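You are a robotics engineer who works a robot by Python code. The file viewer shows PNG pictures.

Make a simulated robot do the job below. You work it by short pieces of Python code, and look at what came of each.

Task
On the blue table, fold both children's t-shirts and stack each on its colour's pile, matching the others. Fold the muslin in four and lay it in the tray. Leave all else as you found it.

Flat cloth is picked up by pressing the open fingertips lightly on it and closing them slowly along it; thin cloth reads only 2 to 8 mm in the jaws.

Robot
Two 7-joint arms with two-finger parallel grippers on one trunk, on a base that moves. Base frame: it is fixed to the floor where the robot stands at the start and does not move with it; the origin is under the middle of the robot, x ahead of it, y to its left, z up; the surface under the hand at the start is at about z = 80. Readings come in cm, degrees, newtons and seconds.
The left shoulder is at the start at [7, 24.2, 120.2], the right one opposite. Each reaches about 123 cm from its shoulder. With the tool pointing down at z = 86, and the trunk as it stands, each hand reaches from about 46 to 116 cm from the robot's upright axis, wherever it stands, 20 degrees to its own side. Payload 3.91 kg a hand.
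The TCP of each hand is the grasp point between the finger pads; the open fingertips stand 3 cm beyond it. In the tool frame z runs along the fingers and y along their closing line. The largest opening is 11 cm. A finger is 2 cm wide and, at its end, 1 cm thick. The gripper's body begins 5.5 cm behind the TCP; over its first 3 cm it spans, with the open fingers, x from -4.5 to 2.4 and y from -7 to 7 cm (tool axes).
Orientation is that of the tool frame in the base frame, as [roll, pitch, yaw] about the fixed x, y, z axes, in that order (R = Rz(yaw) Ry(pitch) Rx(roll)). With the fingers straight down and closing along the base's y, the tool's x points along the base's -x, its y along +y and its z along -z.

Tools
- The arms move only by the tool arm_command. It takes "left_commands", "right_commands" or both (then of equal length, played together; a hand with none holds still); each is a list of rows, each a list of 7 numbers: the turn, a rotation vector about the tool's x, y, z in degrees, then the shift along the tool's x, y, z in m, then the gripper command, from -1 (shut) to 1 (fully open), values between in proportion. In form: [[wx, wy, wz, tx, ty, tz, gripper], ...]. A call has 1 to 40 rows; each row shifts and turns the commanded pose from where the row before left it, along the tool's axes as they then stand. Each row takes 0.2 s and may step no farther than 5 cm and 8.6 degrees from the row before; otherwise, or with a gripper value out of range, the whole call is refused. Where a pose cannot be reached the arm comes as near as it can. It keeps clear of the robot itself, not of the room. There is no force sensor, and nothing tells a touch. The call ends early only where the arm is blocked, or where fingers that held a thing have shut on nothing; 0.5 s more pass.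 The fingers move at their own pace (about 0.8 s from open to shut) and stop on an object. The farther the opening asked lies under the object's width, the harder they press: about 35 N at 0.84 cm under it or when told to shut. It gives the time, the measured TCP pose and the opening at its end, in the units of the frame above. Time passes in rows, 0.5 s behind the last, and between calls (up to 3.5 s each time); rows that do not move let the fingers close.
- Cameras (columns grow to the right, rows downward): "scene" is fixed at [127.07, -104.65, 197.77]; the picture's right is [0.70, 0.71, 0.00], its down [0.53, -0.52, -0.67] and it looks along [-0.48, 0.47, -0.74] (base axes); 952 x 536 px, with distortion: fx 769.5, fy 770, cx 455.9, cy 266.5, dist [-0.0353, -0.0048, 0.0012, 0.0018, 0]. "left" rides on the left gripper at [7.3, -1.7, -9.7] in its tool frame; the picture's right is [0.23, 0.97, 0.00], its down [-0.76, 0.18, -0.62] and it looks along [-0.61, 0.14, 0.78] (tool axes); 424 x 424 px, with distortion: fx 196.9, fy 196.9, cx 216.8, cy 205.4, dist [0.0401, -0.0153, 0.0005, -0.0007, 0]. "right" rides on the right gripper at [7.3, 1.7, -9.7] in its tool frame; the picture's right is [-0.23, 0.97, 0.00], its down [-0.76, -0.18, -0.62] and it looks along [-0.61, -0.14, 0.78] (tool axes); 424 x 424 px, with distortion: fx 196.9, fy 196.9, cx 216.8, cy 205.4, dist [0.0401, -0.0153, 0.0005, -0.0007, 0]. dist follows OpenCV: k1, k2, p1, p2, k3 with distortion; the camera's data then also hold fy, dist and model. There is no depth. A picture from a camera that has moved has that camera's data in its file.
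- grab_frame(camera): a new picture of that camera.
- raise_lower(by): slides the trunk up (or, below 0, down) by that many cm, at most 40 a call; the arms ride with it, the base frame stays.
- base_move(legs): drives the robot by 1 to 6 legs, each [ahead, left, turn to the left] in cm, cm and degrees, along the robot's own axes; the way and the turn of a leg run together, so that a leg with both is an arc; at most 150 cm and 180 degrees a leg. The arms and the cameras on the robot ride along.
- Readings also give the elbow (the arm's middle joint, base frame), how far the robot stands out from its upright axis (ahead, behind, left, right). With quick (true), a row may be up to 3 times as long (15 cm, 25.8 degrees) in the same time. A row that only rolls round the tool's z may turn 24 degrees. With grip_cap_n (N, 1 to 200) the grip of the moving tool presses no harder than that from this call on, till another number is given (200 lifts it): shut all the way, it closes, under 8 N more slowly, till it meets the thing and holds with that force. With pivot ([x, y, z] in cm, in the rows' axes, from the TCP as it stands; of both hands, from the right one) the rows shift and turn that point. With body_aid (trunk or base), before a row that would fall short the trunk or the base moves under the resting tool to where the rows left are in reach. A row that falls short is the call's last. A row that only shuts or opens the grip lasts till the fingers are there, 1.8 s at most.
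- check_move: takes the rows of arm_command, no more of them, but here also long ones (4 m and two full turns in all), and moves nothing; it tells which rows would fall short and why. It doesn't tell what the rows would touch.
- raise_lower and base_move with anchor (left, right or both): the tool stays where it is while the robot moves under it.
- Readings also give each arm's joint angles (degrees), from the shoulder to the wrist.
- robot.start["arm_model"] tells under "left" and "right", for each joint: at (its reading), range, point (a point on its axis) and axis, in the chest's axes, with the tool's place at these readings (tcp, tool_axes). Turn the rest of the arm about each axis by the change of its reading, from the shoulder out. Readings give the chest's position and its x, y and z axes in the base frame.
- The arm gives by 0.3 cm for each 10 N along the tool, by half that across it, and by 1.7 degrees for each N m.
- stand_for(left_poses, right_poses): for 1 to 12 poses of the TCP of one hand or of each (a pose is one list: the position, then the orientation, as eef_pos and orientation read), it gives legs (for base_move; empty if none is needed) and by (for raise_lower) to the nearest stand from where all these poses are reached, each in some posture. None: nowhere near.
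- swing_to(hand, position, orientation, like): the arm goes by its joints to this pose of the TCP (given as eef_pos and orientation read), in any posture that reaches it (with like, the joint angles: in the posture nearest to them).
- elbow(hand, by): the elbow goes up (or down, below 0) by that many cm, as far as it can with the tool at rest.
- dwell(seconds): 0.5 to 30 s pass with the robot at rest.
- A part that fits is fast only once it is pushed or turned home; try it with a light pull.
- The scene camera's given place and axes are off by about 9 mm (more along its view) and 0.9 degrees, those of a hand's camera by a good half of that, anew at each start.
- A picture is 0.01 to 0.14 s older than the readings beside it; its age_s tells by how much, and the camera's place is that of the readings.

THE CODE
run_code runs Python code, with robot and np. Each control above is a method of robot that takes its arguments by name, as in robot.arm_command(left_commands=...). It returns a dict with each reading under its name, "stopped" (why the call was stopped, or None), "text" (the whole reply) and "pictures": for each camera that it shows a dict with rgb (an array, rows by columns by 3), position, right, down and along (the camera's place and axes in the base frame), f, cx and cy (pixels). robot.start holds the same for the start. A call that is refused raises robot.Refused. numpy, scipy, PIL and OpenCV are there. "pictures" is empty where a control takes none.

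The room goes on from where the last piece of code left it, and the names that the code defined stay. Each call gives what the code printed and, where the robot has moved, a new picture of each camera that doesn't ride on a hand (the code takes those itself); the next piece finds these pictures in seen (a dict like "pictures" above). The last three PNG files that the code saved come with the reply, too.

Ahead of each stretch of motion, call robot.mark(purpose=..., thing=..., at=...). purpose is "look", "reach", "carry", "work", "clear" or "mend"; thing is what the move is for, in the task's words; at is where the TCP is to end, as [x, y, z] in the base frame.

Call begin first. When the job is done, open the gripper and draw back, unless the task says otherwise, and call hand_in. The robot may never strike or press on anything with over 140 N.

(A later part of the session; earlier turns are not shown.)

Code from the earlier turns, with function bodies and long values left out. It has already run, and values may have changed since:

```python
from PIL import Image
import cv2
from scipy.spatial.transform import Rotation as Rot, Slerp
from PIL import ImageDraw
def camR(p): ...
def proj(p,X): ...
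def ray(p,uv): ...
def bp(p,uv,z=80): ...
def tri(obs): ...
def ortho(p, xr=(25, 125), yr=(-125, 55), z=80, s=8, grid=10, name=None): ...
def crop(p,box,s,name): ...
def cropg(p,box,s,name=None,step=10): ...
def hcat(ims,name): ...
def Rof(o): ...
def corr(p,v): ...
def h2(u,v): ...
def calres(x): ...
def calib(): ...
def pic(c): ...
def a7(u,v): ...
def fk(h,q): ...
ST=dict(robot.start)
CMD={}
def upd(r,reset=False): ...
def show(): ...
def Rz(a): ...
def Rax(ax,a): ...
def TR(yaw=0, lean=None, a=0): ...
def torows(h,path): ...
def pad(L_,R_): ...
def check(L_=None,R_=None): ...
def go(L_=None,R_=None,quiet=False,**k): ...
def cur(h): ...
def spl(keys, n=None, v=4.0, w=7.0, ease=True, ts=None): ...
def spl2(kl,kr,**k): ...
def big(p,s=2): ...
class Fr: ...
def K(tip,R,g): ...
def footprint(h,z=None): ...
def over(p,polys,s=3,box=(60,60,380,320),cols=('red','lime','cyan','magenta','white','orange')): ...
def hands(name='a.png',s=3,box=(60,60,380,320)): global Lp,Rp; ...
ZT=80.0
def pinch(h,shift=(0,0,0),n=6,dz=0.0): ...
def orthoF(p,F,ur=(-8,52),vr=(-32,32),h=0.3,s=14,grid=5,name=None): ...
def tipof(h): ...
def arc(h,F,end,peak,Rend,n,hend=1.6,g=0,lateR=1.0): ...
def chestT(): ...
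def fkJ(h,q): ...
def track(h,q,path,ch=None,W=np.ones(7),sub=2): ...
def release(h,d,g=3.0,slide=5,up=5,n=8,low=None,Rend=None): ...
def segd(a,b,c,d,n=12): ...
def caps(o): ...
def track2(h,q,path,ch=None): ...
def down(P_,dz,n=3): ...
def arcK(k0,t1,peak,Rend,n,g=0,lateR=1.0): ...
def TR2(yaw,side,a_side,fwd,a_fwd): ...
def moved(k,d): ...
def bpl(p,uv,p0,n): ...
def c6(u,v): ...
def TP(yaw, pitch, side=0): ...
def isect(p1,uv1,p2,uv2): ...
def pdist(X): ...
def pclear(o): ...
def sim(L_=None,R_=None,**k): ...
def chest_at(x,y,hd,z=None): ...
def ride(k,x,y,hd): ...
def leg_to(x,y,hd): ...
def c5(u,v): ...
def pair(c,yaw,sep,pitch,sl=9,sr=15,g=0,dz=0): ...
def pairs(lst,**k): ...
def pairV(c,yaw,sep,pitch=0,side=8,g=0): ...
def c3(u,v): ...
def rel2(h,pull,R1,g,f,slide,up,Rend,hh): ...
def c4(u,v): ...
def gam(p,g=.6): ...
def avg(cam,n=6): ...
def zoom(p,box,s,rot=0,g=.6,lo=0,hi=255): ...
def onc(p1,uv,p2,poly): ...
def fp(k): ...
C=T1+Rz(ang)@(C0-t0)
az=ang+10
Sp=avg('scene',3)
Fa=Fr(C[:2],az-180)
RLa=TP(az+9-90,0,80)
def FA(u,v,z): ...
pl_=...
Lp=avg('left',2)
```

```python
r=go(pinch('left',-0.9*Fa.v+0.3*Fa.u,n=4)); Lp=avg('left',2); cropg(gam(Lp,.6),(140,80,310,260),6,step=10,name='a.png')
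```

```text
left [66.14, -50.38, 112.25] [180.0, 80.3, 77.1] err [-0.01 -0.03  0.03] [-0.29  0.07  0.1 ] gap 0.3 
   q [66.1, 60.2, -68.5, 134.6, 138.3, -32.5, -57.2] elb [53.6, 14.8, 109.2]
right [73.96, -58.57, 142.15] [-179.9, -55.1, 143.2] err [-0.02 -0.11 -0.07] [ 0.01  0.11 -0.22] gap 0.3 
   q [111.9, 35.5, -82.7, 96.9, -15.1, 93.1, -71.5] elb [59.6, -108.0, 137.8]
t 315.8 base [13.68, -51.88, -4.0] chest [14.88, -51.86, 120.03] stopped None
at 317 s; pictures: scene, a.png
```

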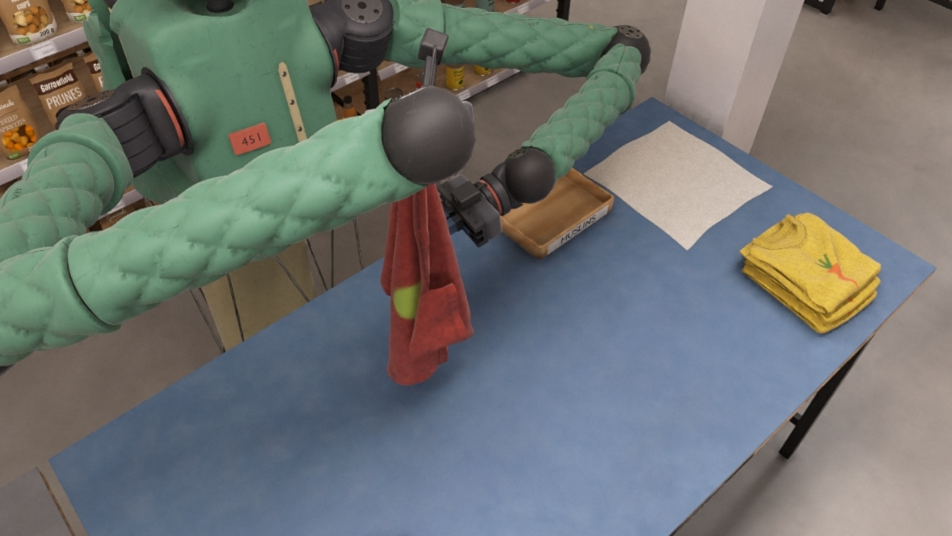

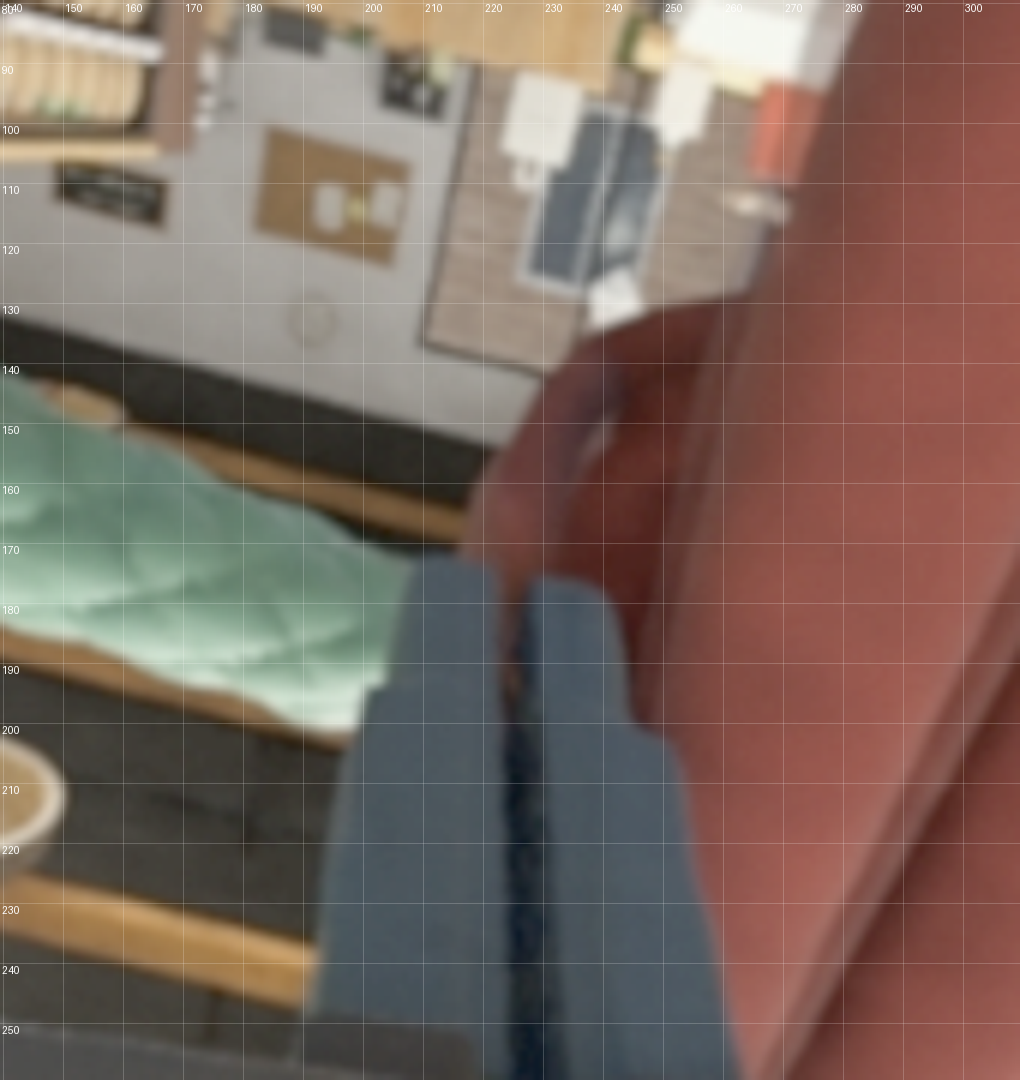

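```python
def duo(c,sep,pitch,side,yaw=-4.5,tilt=0):
    v=Rz(yaw)[:,1]*np.cos(np.radians(tilt))+np.array([0,0,-np.sin(np.radians(tilt))]); c=np.array(c,float)
    return K(c+v*sep/2,TP(yaw,pitch,side),0),K(c-v*sep/2,TP(yaw,pitch,-side),0)
seq=[(K([70,-42,116],TP(-9,0,70),0),K([76,-59,138.5],TP(32,0,-52),0)),(K([81,-35,126],TP(-5,-3,55),0),K([81,-62,136],TP(8,-3,-46),0)),duo([92,-50,133],29.5,-5,40)]
pl_,pr_=pairs(seq,v=3.2); a,b=sim(pl_,pr_); check(pl_,pr_)
print(np.round([np.linalg.norm(l[0]+3*l[1][:,2]-r_[0]-3*r_[1][:,2]) for l,r_ in zip(pl_,pr_)],1))
```

```text
min clearance 24.6 (parts 2,5) at row 0
L elbow min z 108.9 at [ 53.91  15.1  108.93] end [ 61.12   9.84 126.44] miss 0.0 
   qmin [ 66.  52. -69.  94. 122. -85. -57.] qmax [ 98.  70. -65. 133. 141. -34. -41.] qend [ 98.  52. -69.  94. 122. -85. -42.]
R elbow min z 137.5 at [  59.81 -107.38  137.53] end [  52.81 -112.96  141.2 ] miss 0.0 
   qmin [ 111.   35. -101.   96.  -45.   64.  -72.] qmax [121.  47. -83. 103. -16.  94. -43.] qend [ 121.   43. -101.   96.  -45.   64.  -43.]
pillar clearance 19.6 at row 7
left 18 rows; max step 0.032 3.2
right 18 rows; max step 0.023 5.0
every row is in reach
[29.7 29.5 29.2 29.  28.9 28.8 28.7 28.6 28.6 28.7 28.8 28.8 28.8 29.  29.2 29.4 29.5 29.5]
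at 318 s; pictures: scene
```

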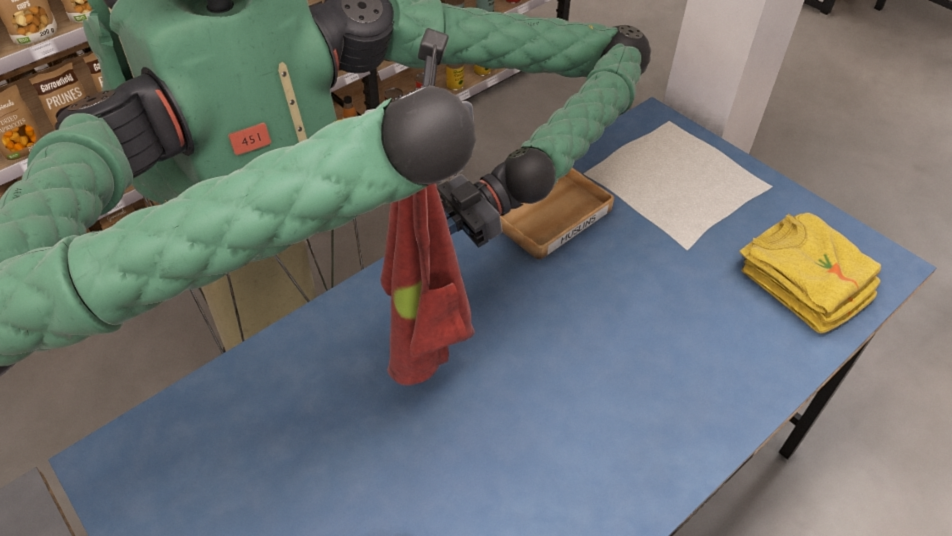

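```python
robot.mark(purpose='work',thing='red t-shirt (open it out by both hem corners)',at=list(pl_[-1][0]))
r=go(pl_,pr_); Lp=pic('left');Rp=pic('right');Sp=pic('scene'); hcat([big(gam(Lp,.7),2),big(gam(Rp,.7),2)],'a.png'); cropg(gam(Sp,.7),(420,140,740,520),3,name='c.png',step=40)
```

```text
left [92.97, -33.29, 135.34] [173.2, 39.8, 81.0] err [-0.14  0.07  0.05] [-0.02 -0.22 -0.14] gap 0.3 
   q [99.0, 52.8, -68.5, 95.4, 122.6, -84.5, -42.0] elb [60.1, 10.2, 126.8]
right [90.39, -66.76, 135.26] [173.4, -39.8, 89.8] err [-0.1  -0.15 -0.03] [-0.02 -0.06  0.06] gap 0.3 
   q [122.0, 43.8, -100.6, 97.5, -44.9, 63.9, -41.6] elb [52.1, -113.9, 141.4]
t 321.7 base [13.67, -51.88, -4.0] chest [14.97, -51.92, 119.86] stopped None
at 324 s; pictures: scene, a.png, c.png
```

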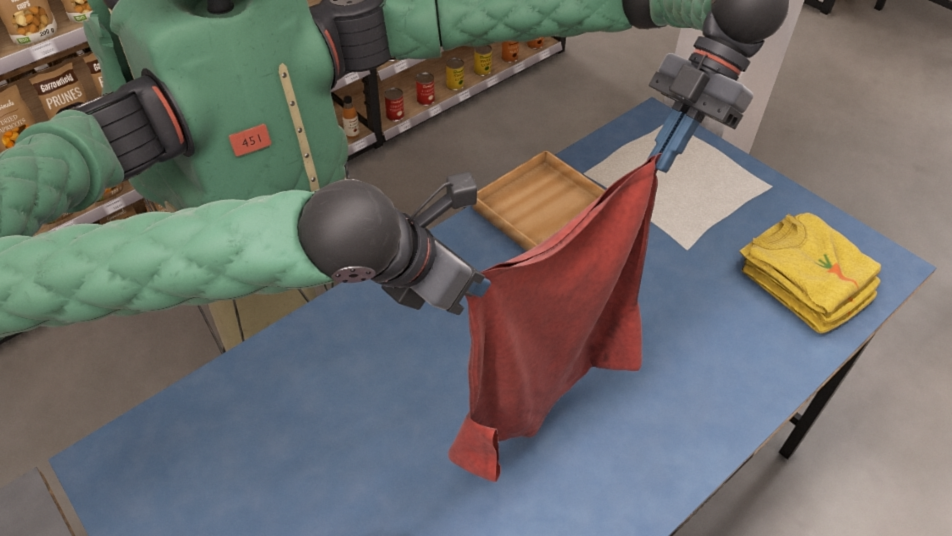

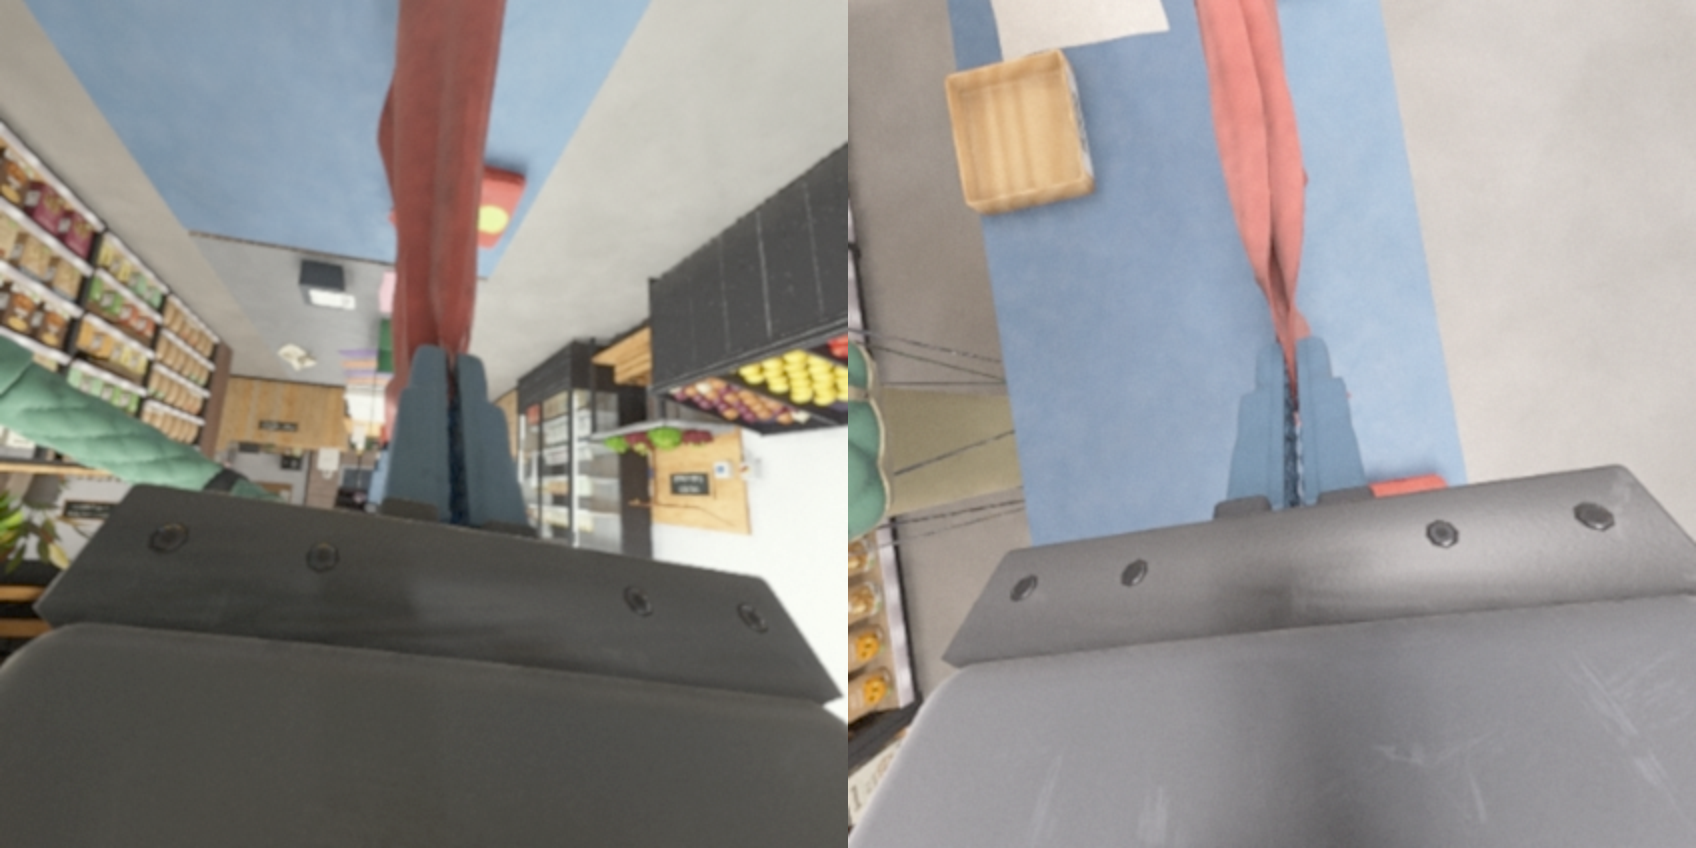

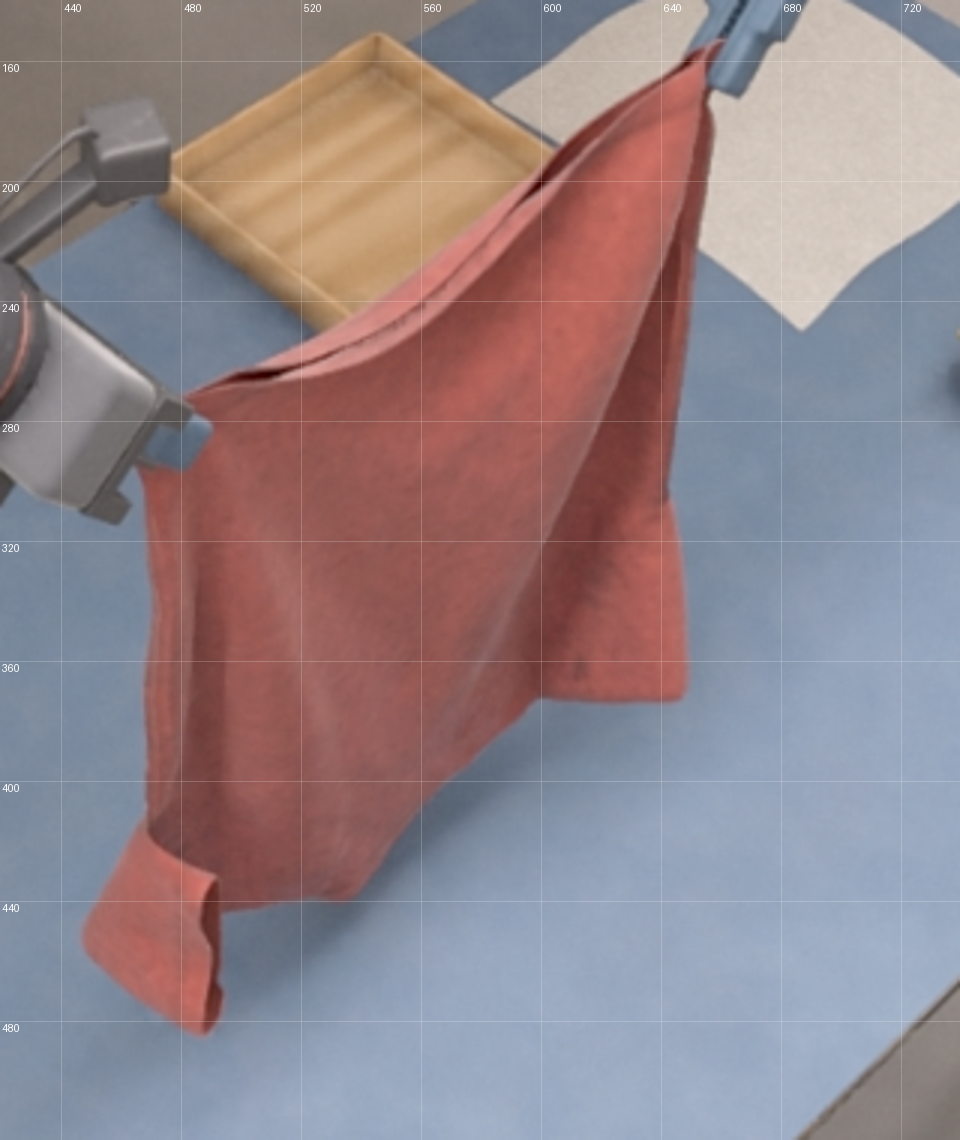

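```python
Sp=avg('scene',3); Fh=Fr([92,-50],-4.5)
def vplane(p,F,vr,zr,s=12,u=0):
    zs=np.arange(zr[1],zr[0],-1/s); vs=np.arange(vr[1],vr[0],-1/s); Zg,V=np.meshgrid(zs,vs,indexing='ij')
    X=F(u,0,0)*[1,1,0]+V[...,None]*F.v+Zg[...,None]*np.array([0,0,1.]); uv=np.nan_to_num(proj(p,X),nan=-10).astype(np.float32)
    im=Image.fromarray(cv2.remap(p['rgb'],uv[...,0],uv[...,1],cv2.INTER_CUBIC)); d=ImageDraw.Draw(im,'RGBA')
    for z in range(int(zr[0]),int(zr[1])+1,5): d.line([(0,(zr[1]-z)*s),(im.width,(zr[1]-z)*s)],fill=(255,255,255,60)); d.text((2,(zr[1]-z)*s),str(z))
    for y in range(int(vr[0]),int(vr[1])+1,5): d.line([((vr[1]-y)*s,0),((vr[1]-y)*s,im.height)],fill=(255,255,255,60)); d.text(((vr[1]-y)*s+2,2),str(y))
    return im
vplane(gam(Sp,.8),Fh,(-35,35),(70,140)).save('a.png')
```

```text
at 326 s; pictures: a.png
```

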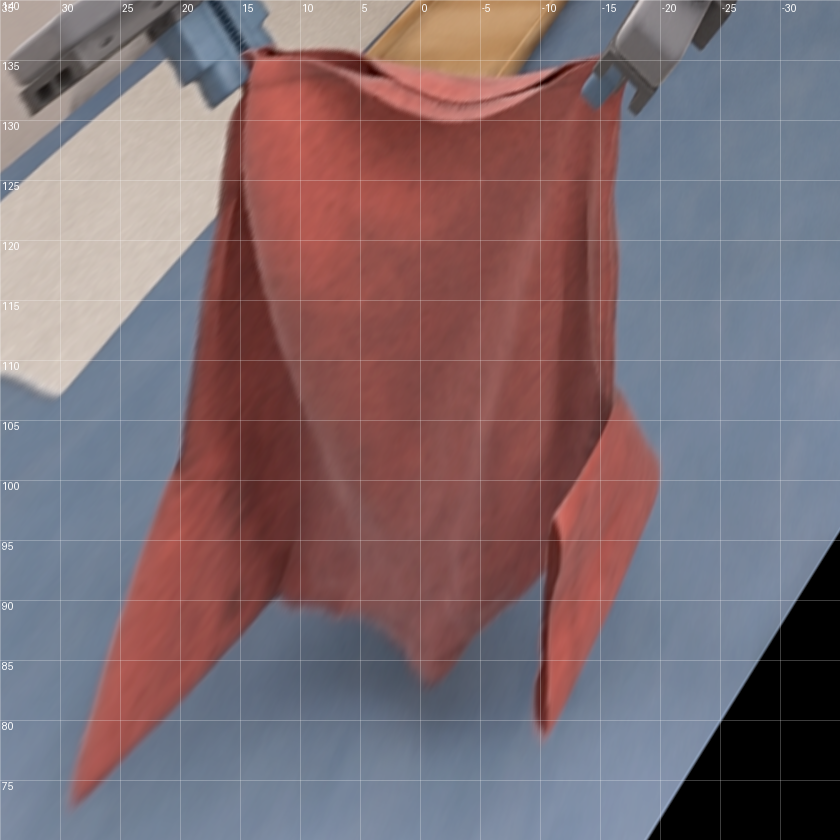

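```python
B=(7,-54,-5); ch=chest_at(*B)
ql=track2('left',ST['left_joint angles'],[cur('left')]*3,ch)[-1][0]; qr=track2('right',ST['right_joint angles'],[cur('right')]*3,ch)[-1][0]
X_=Fr([58,-44.8],-4.5); S_=30.6
seq=[duo(X_(42,0,53),S_,-3,36),duo(X_(47,0,50.5),S_,-4,34),duo(X_(43,0,44),S_,-8,32),duo(X_(27,0,29),S_,-16,30),duo(X_(11,0,13),S_,-24,27),duo(X_(2.5,0,5),S_,-26,25),duo(X_(0,0,2.6),S_,-26,24)]
pl_,pr_=pairs(seq,v=4.0); a,b=sim(pl_,pr_,ch=ch,ql=ql,qr=qr); print(len(pl_))
PR=Fr([85.3,-89.2],-3)
l3,r3=pair(PR(22,0,4),-3,14,-5); _=sim(spl([pl_[-1],l3],n=12),spl([pr_[-1],r3],n=12),ch=ch,ql=a[-1][0],qr=b[-1][0])
```

```text
min clearance 25.7 (parts 2,4) at row 25
L elbow min z 115.4 at [ 29.    22.49 115.36] end [ 29.    22.49 115.36] miss 0.0 
   qmin [ 63.  38. -92.  59.  50. -96. -62.] qmax [101.  84. -70. 142. 121. -42. -26.] qend [ 63.  84. -92. 142.  50. -42. -26.]
R elbow min z 122.6 at [  53.84 -112.82  122.58] end [  53.84 -112.82  122.58] miss 0.0 
   qmin [  96.   22. -129.   60. -153.   31.  -56.] qmax [ 121.   39. -100.  142.  -43.   75.   31.] qend [  96.   38. -127.  142. -153.   54.   31.]
pillar clearance 22.9 at row 17
26
min clearance 3.8 (parts 2,4) at row 11
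L elbow min z 107.4 at [ 61.57  -2.82 107.35] end [ 65.97 -50.23 111.37] miss 0.0 
   qmin [ 63. -13. -92.  23.  51. -75. -53.] qmax [ 80.  82. -84. 141.  83. -44. -18.] qend [ 80. -13. -84.  23.  83. -75. -53.]
R elbow min z 121.4 at [  57.65 -107.68  121.42] end [  57.65 -107.68  121.42] miss 0.0 
   qmin [  94.   31. -138.   51. -151.   29.  -84.] qmax [ 111.   42. -122.  140.  -52.   62.   30.] qend [  94.   31. -122.   51.  -52.   62.  -84.]
pillar clearance 23.4 at row 1
at 326 s; pictures: none, as the robot has not moved
```

```python
robot.mark(purpose='work',thing='red t-shirt (lay it flat, face down)',at=list(X_(0,15,5)))
r=robot.base_move(legs=[[-8,-.6,0]],anchor='both'); upd(r,True); show()
X_=Fr([59,-44.9],-4.5)
seq=[duo(X_(42,0,53),S_,-3,36),duo(X_(48,0,50.5),S_,-4,34),duo(X_(43.5,0,43.5),S_,-8,32),duo(X_(27,0,28),S_,-14,30),duo(X_(11,0,12.5),S_,-19,27),duo(X_(3,0,5.2),S_,-20,25),duo(X_(0,0,3),S_,-20,24)]
pl_,pr_=pairs(seq,v=4.0); a,b=sim(pl_,pr_); check(pl_,pr_)
```

```text
left [93.18, -33.35, 135.26] [173.3, 39.9, 81.1] err [0. 0. 0.] [0. 0. 0.] gap 0.3 
   q [99.1, 46.8, -69.7, 82.9, 121.0, -87.1, -48.3] elb [56.0, 5.9, 127.6]
right [90.55, -66.76, 135.16] [173.4, -39.8, 89.7] err [0. 0. 0.] [0. 0. 0.] gap 0.3 
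   q [118.9, 37.9, -100.6, 85.2, -43.6, 66.8, -47.7] elb [48.4, -109.7, 141.1]
t 327.9 base [5.78, -51.84, -4.0] chest [7.13, -51.9, 119.92] stopped None
min clearance 25.7 (parts 2,4) at row 26
L elbow min z 113.6 at [ 32.1   23.25 113.59] end [ 32.1   23.25 113.59] miss 0.0 
   qmin [ 66.  32. -91.  51.  61. -96. -65.] qmax [102.  78. -70. 139. 121. -48. -28.] qend [ 66.  78. -91. 139.  61. -48. -28.]
R elbow min z 125.1 at [  50.83 -112.88  125.09] end [  50.83 -112.88  125.09] miss 0.0 
   qmin [ 100.   22. -130.   55. -142.   31.  -60.] qmax [ 118.   42. -101.  139.  -43.   78.   24.] qend [ 100.   42. -128.  139. -142.   46.   24.]
pillar clearance 21.6 at row 19
left 27 rows; max step 0.045 2.0
right 27 rows; max step 0.045 2.0
every row is in reach
at 329 s; pictures: scene
```

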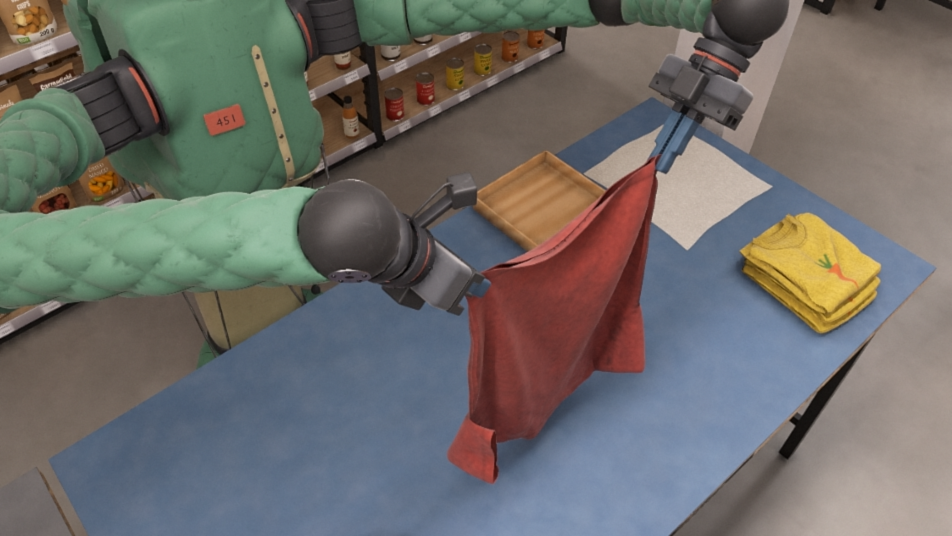

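```python
r=go(pl_,pr_); Lp=pic('left');Rp=pic('right');Sp=pic('scene'); hcat([big(gam(Lp,.7),2),big(gam(Rp,.7),2)],'a.png'); orthoF(gam(Sp,.8),X_,ur=(-6,56),vr=(-34,34),s=14,h=.5,name='b.png')
```

```text
left [59.29, -28.3, 85.63] [158.2, 22.4, 76.8] err [-0.07  0.06  0.05] [ 0.05 -0.09 -0.01] gap 0.3 
   q [65.2, 78.9, -90.1, 139.3, 60.5, -47.7, -28.5] elb [31.1, 23.0, 114.2]
right [56.72, -61.12, 85.61] [158.4, -22.5, 93.9] err [-0.05  0.18  0.03] [ 0.02  0.12 -0.21] gap 0.3 
   q [95.0, 43.7, -122.6, 139.5, -140.1, 50.3, 20.3] elb [49.7, -114.6, 121.7]
t 335.7 base [5.79, -51.84, -4.0] chest [6.67, -51.8, 120.0] stopped None
at 336 s; pictures: scene, a.png, b.png
```

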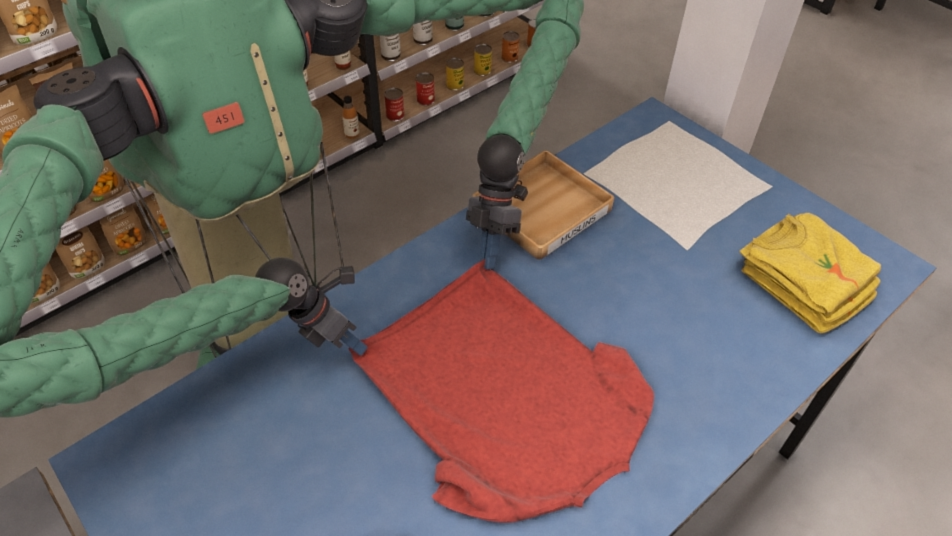

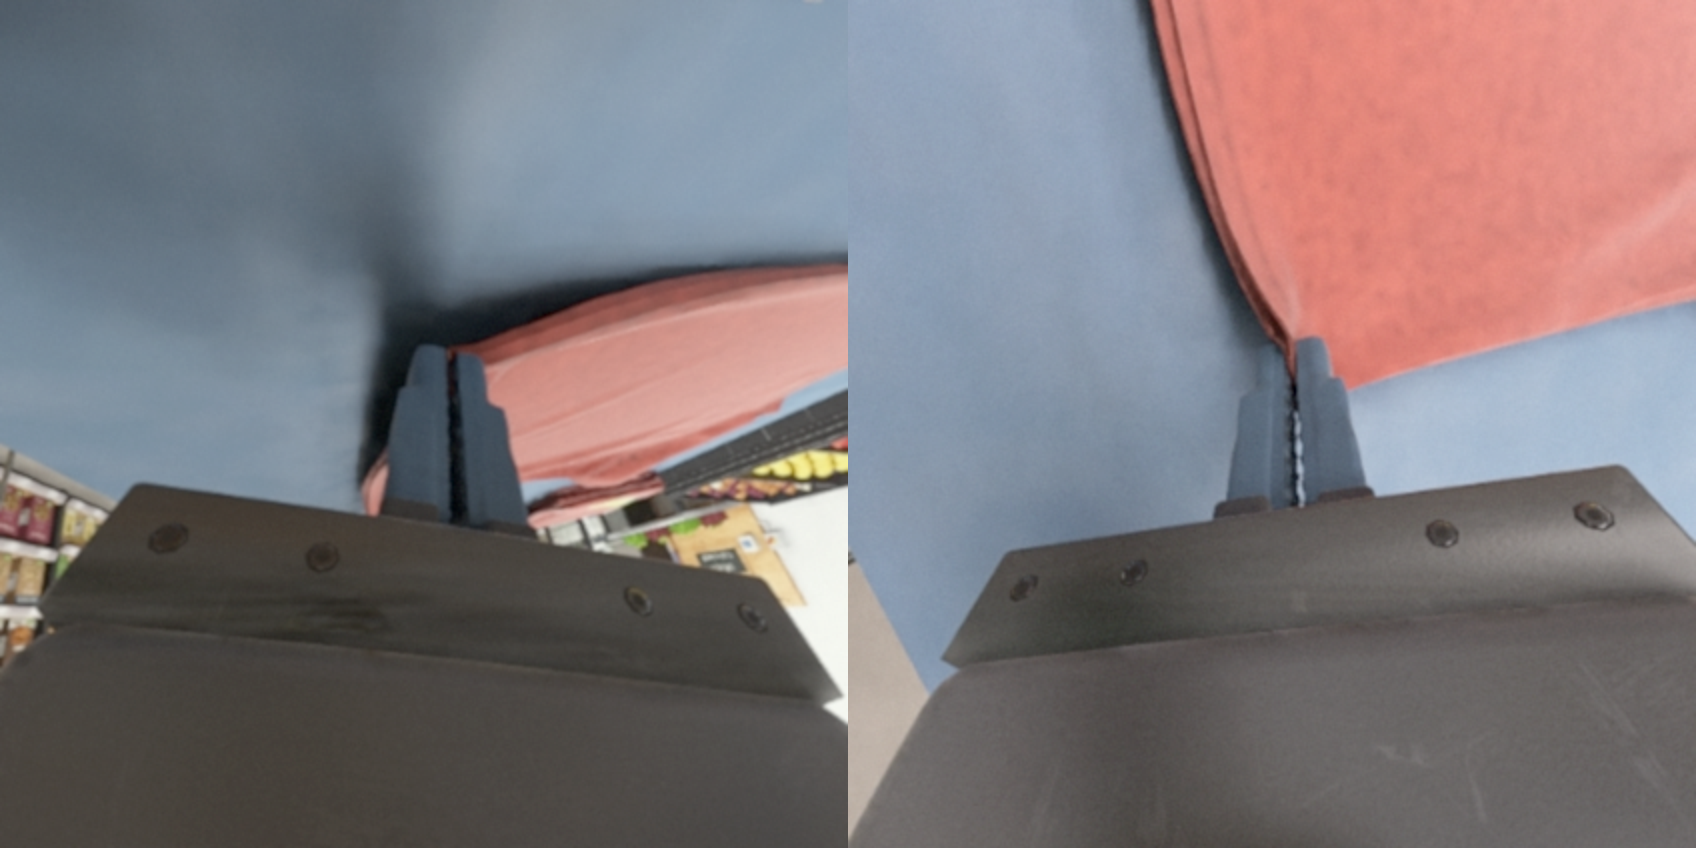

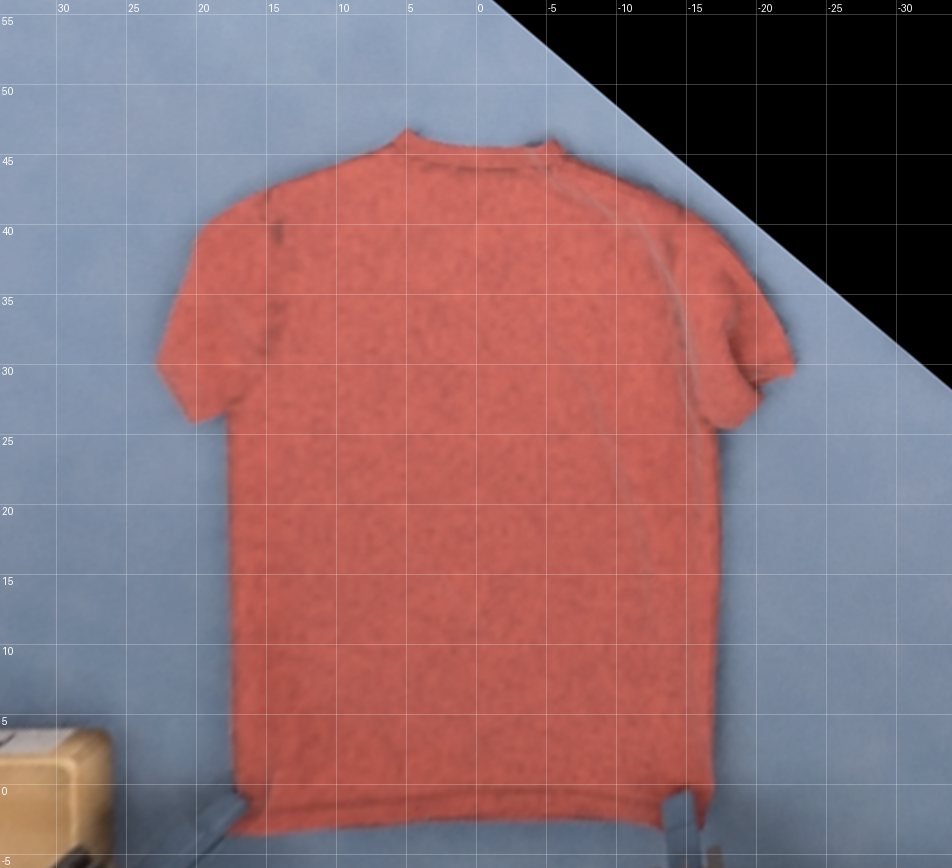

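```python
Sp=avg('scene',8)
hcat([zoom(Sp,(570,325,675,440),8,0,.9,20,215),zoom(Sp,(420,440,540,536),8,0,.9,20,215)],'a.png')
```

```text
at 336 s; pictures: a.png
```

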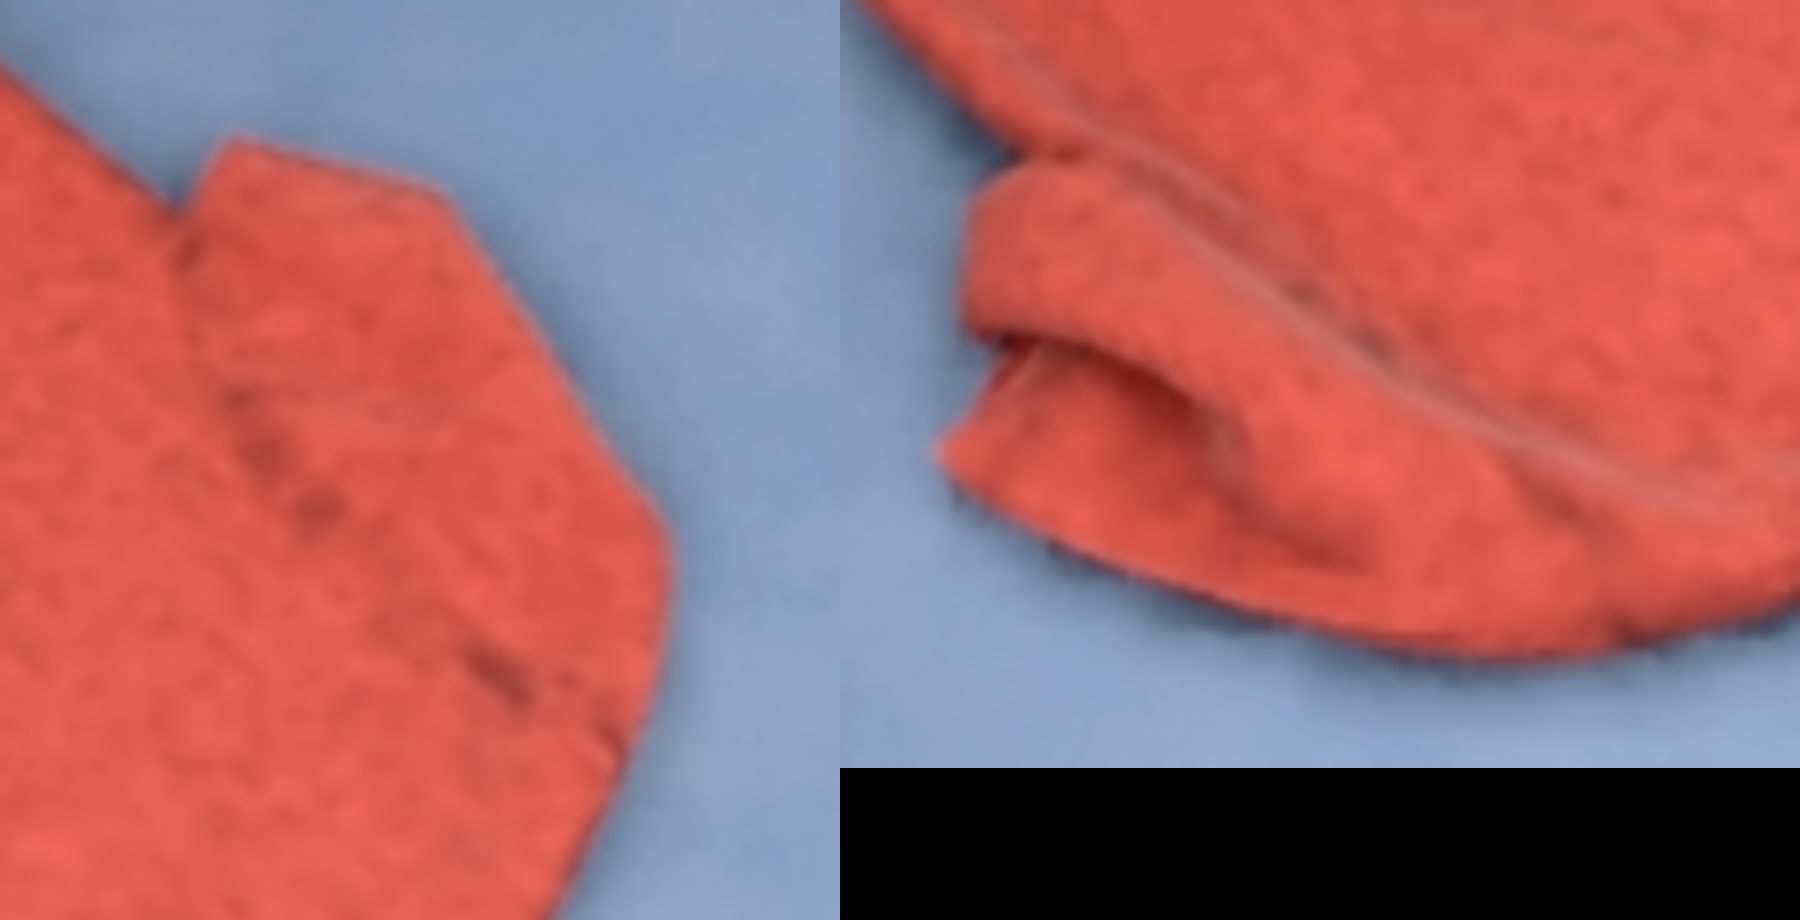

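```python
Rd=TR(X_.a)
def letgo(h,sd):
    t=tipof(h); t0=np.r_[t[:2],ZT+1.6]-X_.u*.6; R1=TP(X_.a,-15,sd*22); R2=TP(X_.a,-8,sd*18)
    return [K((t+t0)/2,Slerp([0,1],Rot.from_matrix([CMD[h][1],R1]))(.5).as_matrix(),0),K(t0,R1,0),K(t0-X_.u*.6,R1,1.8),K(t0-X_.u*1.3,R1,3),K(t0-X_.u*1.6+[0,0,.3],R1,3),K(t0-X_.u*2.0+[0,0,2],R2,3)]
pl_=letgo('left',1); pr_=letgo('right',-1)
kl=[pl_[-1],K(X_(2,12,9),TP(X_.a+15,-3,12),3),K(X_(22,-6,10),TR(X_.a-30,X_.v,5),3),K(X_(31,-21,6.5),TR(X_.a),3)]
kr=[pr_[-1],K(X_(-1.5,-15.5,6),TP(X_.a+45,-2,-8),3.4),K(X_(0,-15.3,3.5),Rd,3.6)]
l2,r2=spl2(kl,kr); pl_+=l2; pr_+=r2
a,b=sim(pl_,pr_); check(pl_,pr_)
al=arcK(K(X_(31,-20,0),Rd,0),X_(34,4,3),8,TR(X_.a,X_.v,38),12); ar=arcK(K(X_(0,-13.7,0),Rd,0),X_(0,-5.2,2),3,TR(X_.a,X_.v,45),12)
_=sim(al,ar,ql=a[-1][0],qr=b[-1][0])
```

```text
min clearance 8.8 (parts 3,3) at row 15
L elbow min z 109.7 at [ 67.36 -22.8  109.72] end [ 67.36 -22.8  109.72] miss 0.0 
   qmin [ 65.  13. -91.  79.  63. -89. -29.] qmax [ 79.  77. -84. 139.  82. -50.  65.] qend [ 79.  13. -86.  79.  79. -89.  65.]
R elbow min z 122.2 at [  50.17 -113.28  122.23] end [ 56.92 -99.85 135.98] miss 0.0 
   qmin [  95.   25. -132.  129. -136.   46.  -81.] qmax [ 111.   43. -124.  139.  -89.   53.   19.] qend [ 111.   25. -132.  129.  -95.   53.  -81.]
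pillar clearance 21.9 at row 8
left 24 rows; max step 0.041 8.1
right 24 rows; max step 0.019 8.1
every row is in reach
min clearance 12.7 (parts 1,1) at row 0
L elbow min z 100.8 at [ 55.67   1.77 100.81] end [ 55.67   1.77 100.81] miss 0.0 
   qmin [ 62.  14. -87.  78.  77. -85.  33.] qmax [ 76.  40. -68.  88. 100. -68.  64.] qend [ 62.  40. -68.  84. 100. -68.  33.]
R elbow min z 133.9 at [ 59.03 -96.76 133.9 ] end [ 62.59 -68.31 134.44] miss 0.0 
   qmin [ 108.   -9. -133.  107.  -97.   53.  -80.] qmax [ 111.   21. -130.  127.  -71.   86.  -79.] qend [ 108.   -9. -133.  107.  -71.   86.  -80.]
pillar clearance 37.6 at row 11
at 336 s; pictures: scene
```

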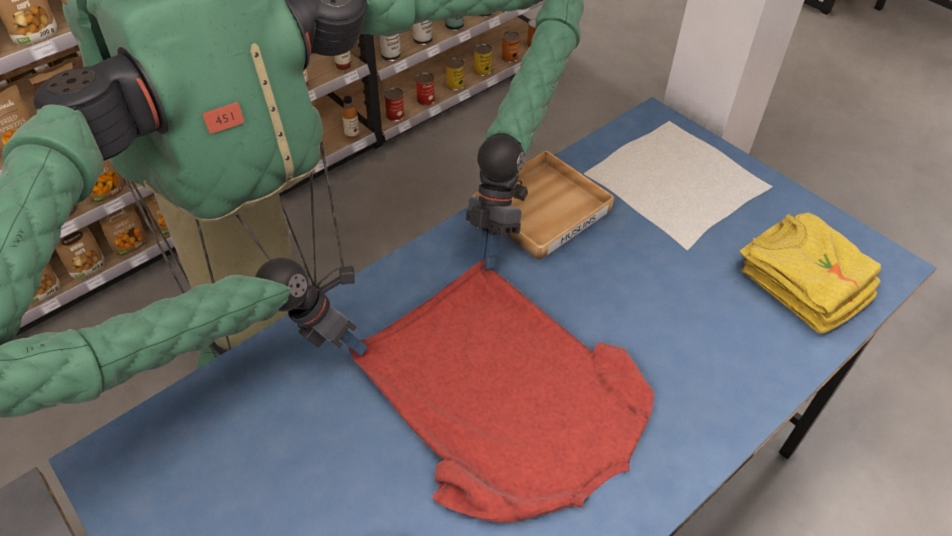

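```python
robot.mark(purpose='reach',thing='red t-shirt (right hem corner and right sleeve)',at=list(pl_[-1][0]))
r=go(pl_,pr_)
r=robot.elbow(hand='left',by=14); upd(r); show()
Lp=avg('left',3);Rp=avg('right',3);Sp=pic('scene')
hcat([over(gam(Lp,.8),footprint('left',80.5)+footprint('left'),3,(60,20,380,300)),over(Rp,footprint('right',80.5)+footprint('right'),3,(60,20,380,300))],'a.png')
hcat([orthoF(gam(Lp,.8),X_,ur=(20,46),vr=(-28,-8),s=28,h=.8,grid=2),orthoF(Rp,X_,ur=(-8,18),vr=(-24,-4),s=28,h=.5,grid=2)],'b.png')
orthoF(gam(Sp,.8),X_,ur=(-6,56),vr=(-34,34),s=14,h=.5,name='c.png')
```

```text
left [88.17, -68.11, 89.51] [179.8, -0.2, 175.7] err [-0.09  0.16  0.01] [0.21 0.18 0.2 ] gap 3.0 
   q [79.8, 14.8, -86.7, 82.1, 79.6, -89.2, 67.0] elb [67.6, -21.9, 110.7]
right [57.7, -60.03, 86.59] [179.8, -0.2, 175.4] err [-0.1   0.12  0.09] [ 0.22  0.18 -0.1 ] gap 3.63 
   q [109.4, 26.3, -128.9, 130.4, -96.3, 56.1, -79.3] elb [57.1, -101.4, 134.3]
t 341.9 base [5.79, -51.84, -4.1] chest [7.1, -52.14, 119.92] stopped None
left [88.13, -68.19, 89.52] [179.8, -0.1, 175.7] err [-0.13  0.08  0.02] [0.21 0.08 0.2 ] gap 3.0 
   q [97.3, 11.8, -112.2, 82.1, 99.9, -70.6, 67.1] elb [68.31, -24.4, 125.4]
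right [57.66, -60.06, 86.57] [179.7, -0.2, 175.4] err [-0.14  0.09  0.07] [ 0.31  0.18 -0.1 ] gap 3.63 
   q [109.4, 26.2, -128.9, 130.4, -96.3, 56.0, -79.4] elb [57.1, -101.3, 134.3]
t 343.3 base [5.79, -51.84, -4.0] chest [7.05, -52.21, 119.89] stopped None
at 343 s; pictures: scene, a.png, b.png, c.png
```

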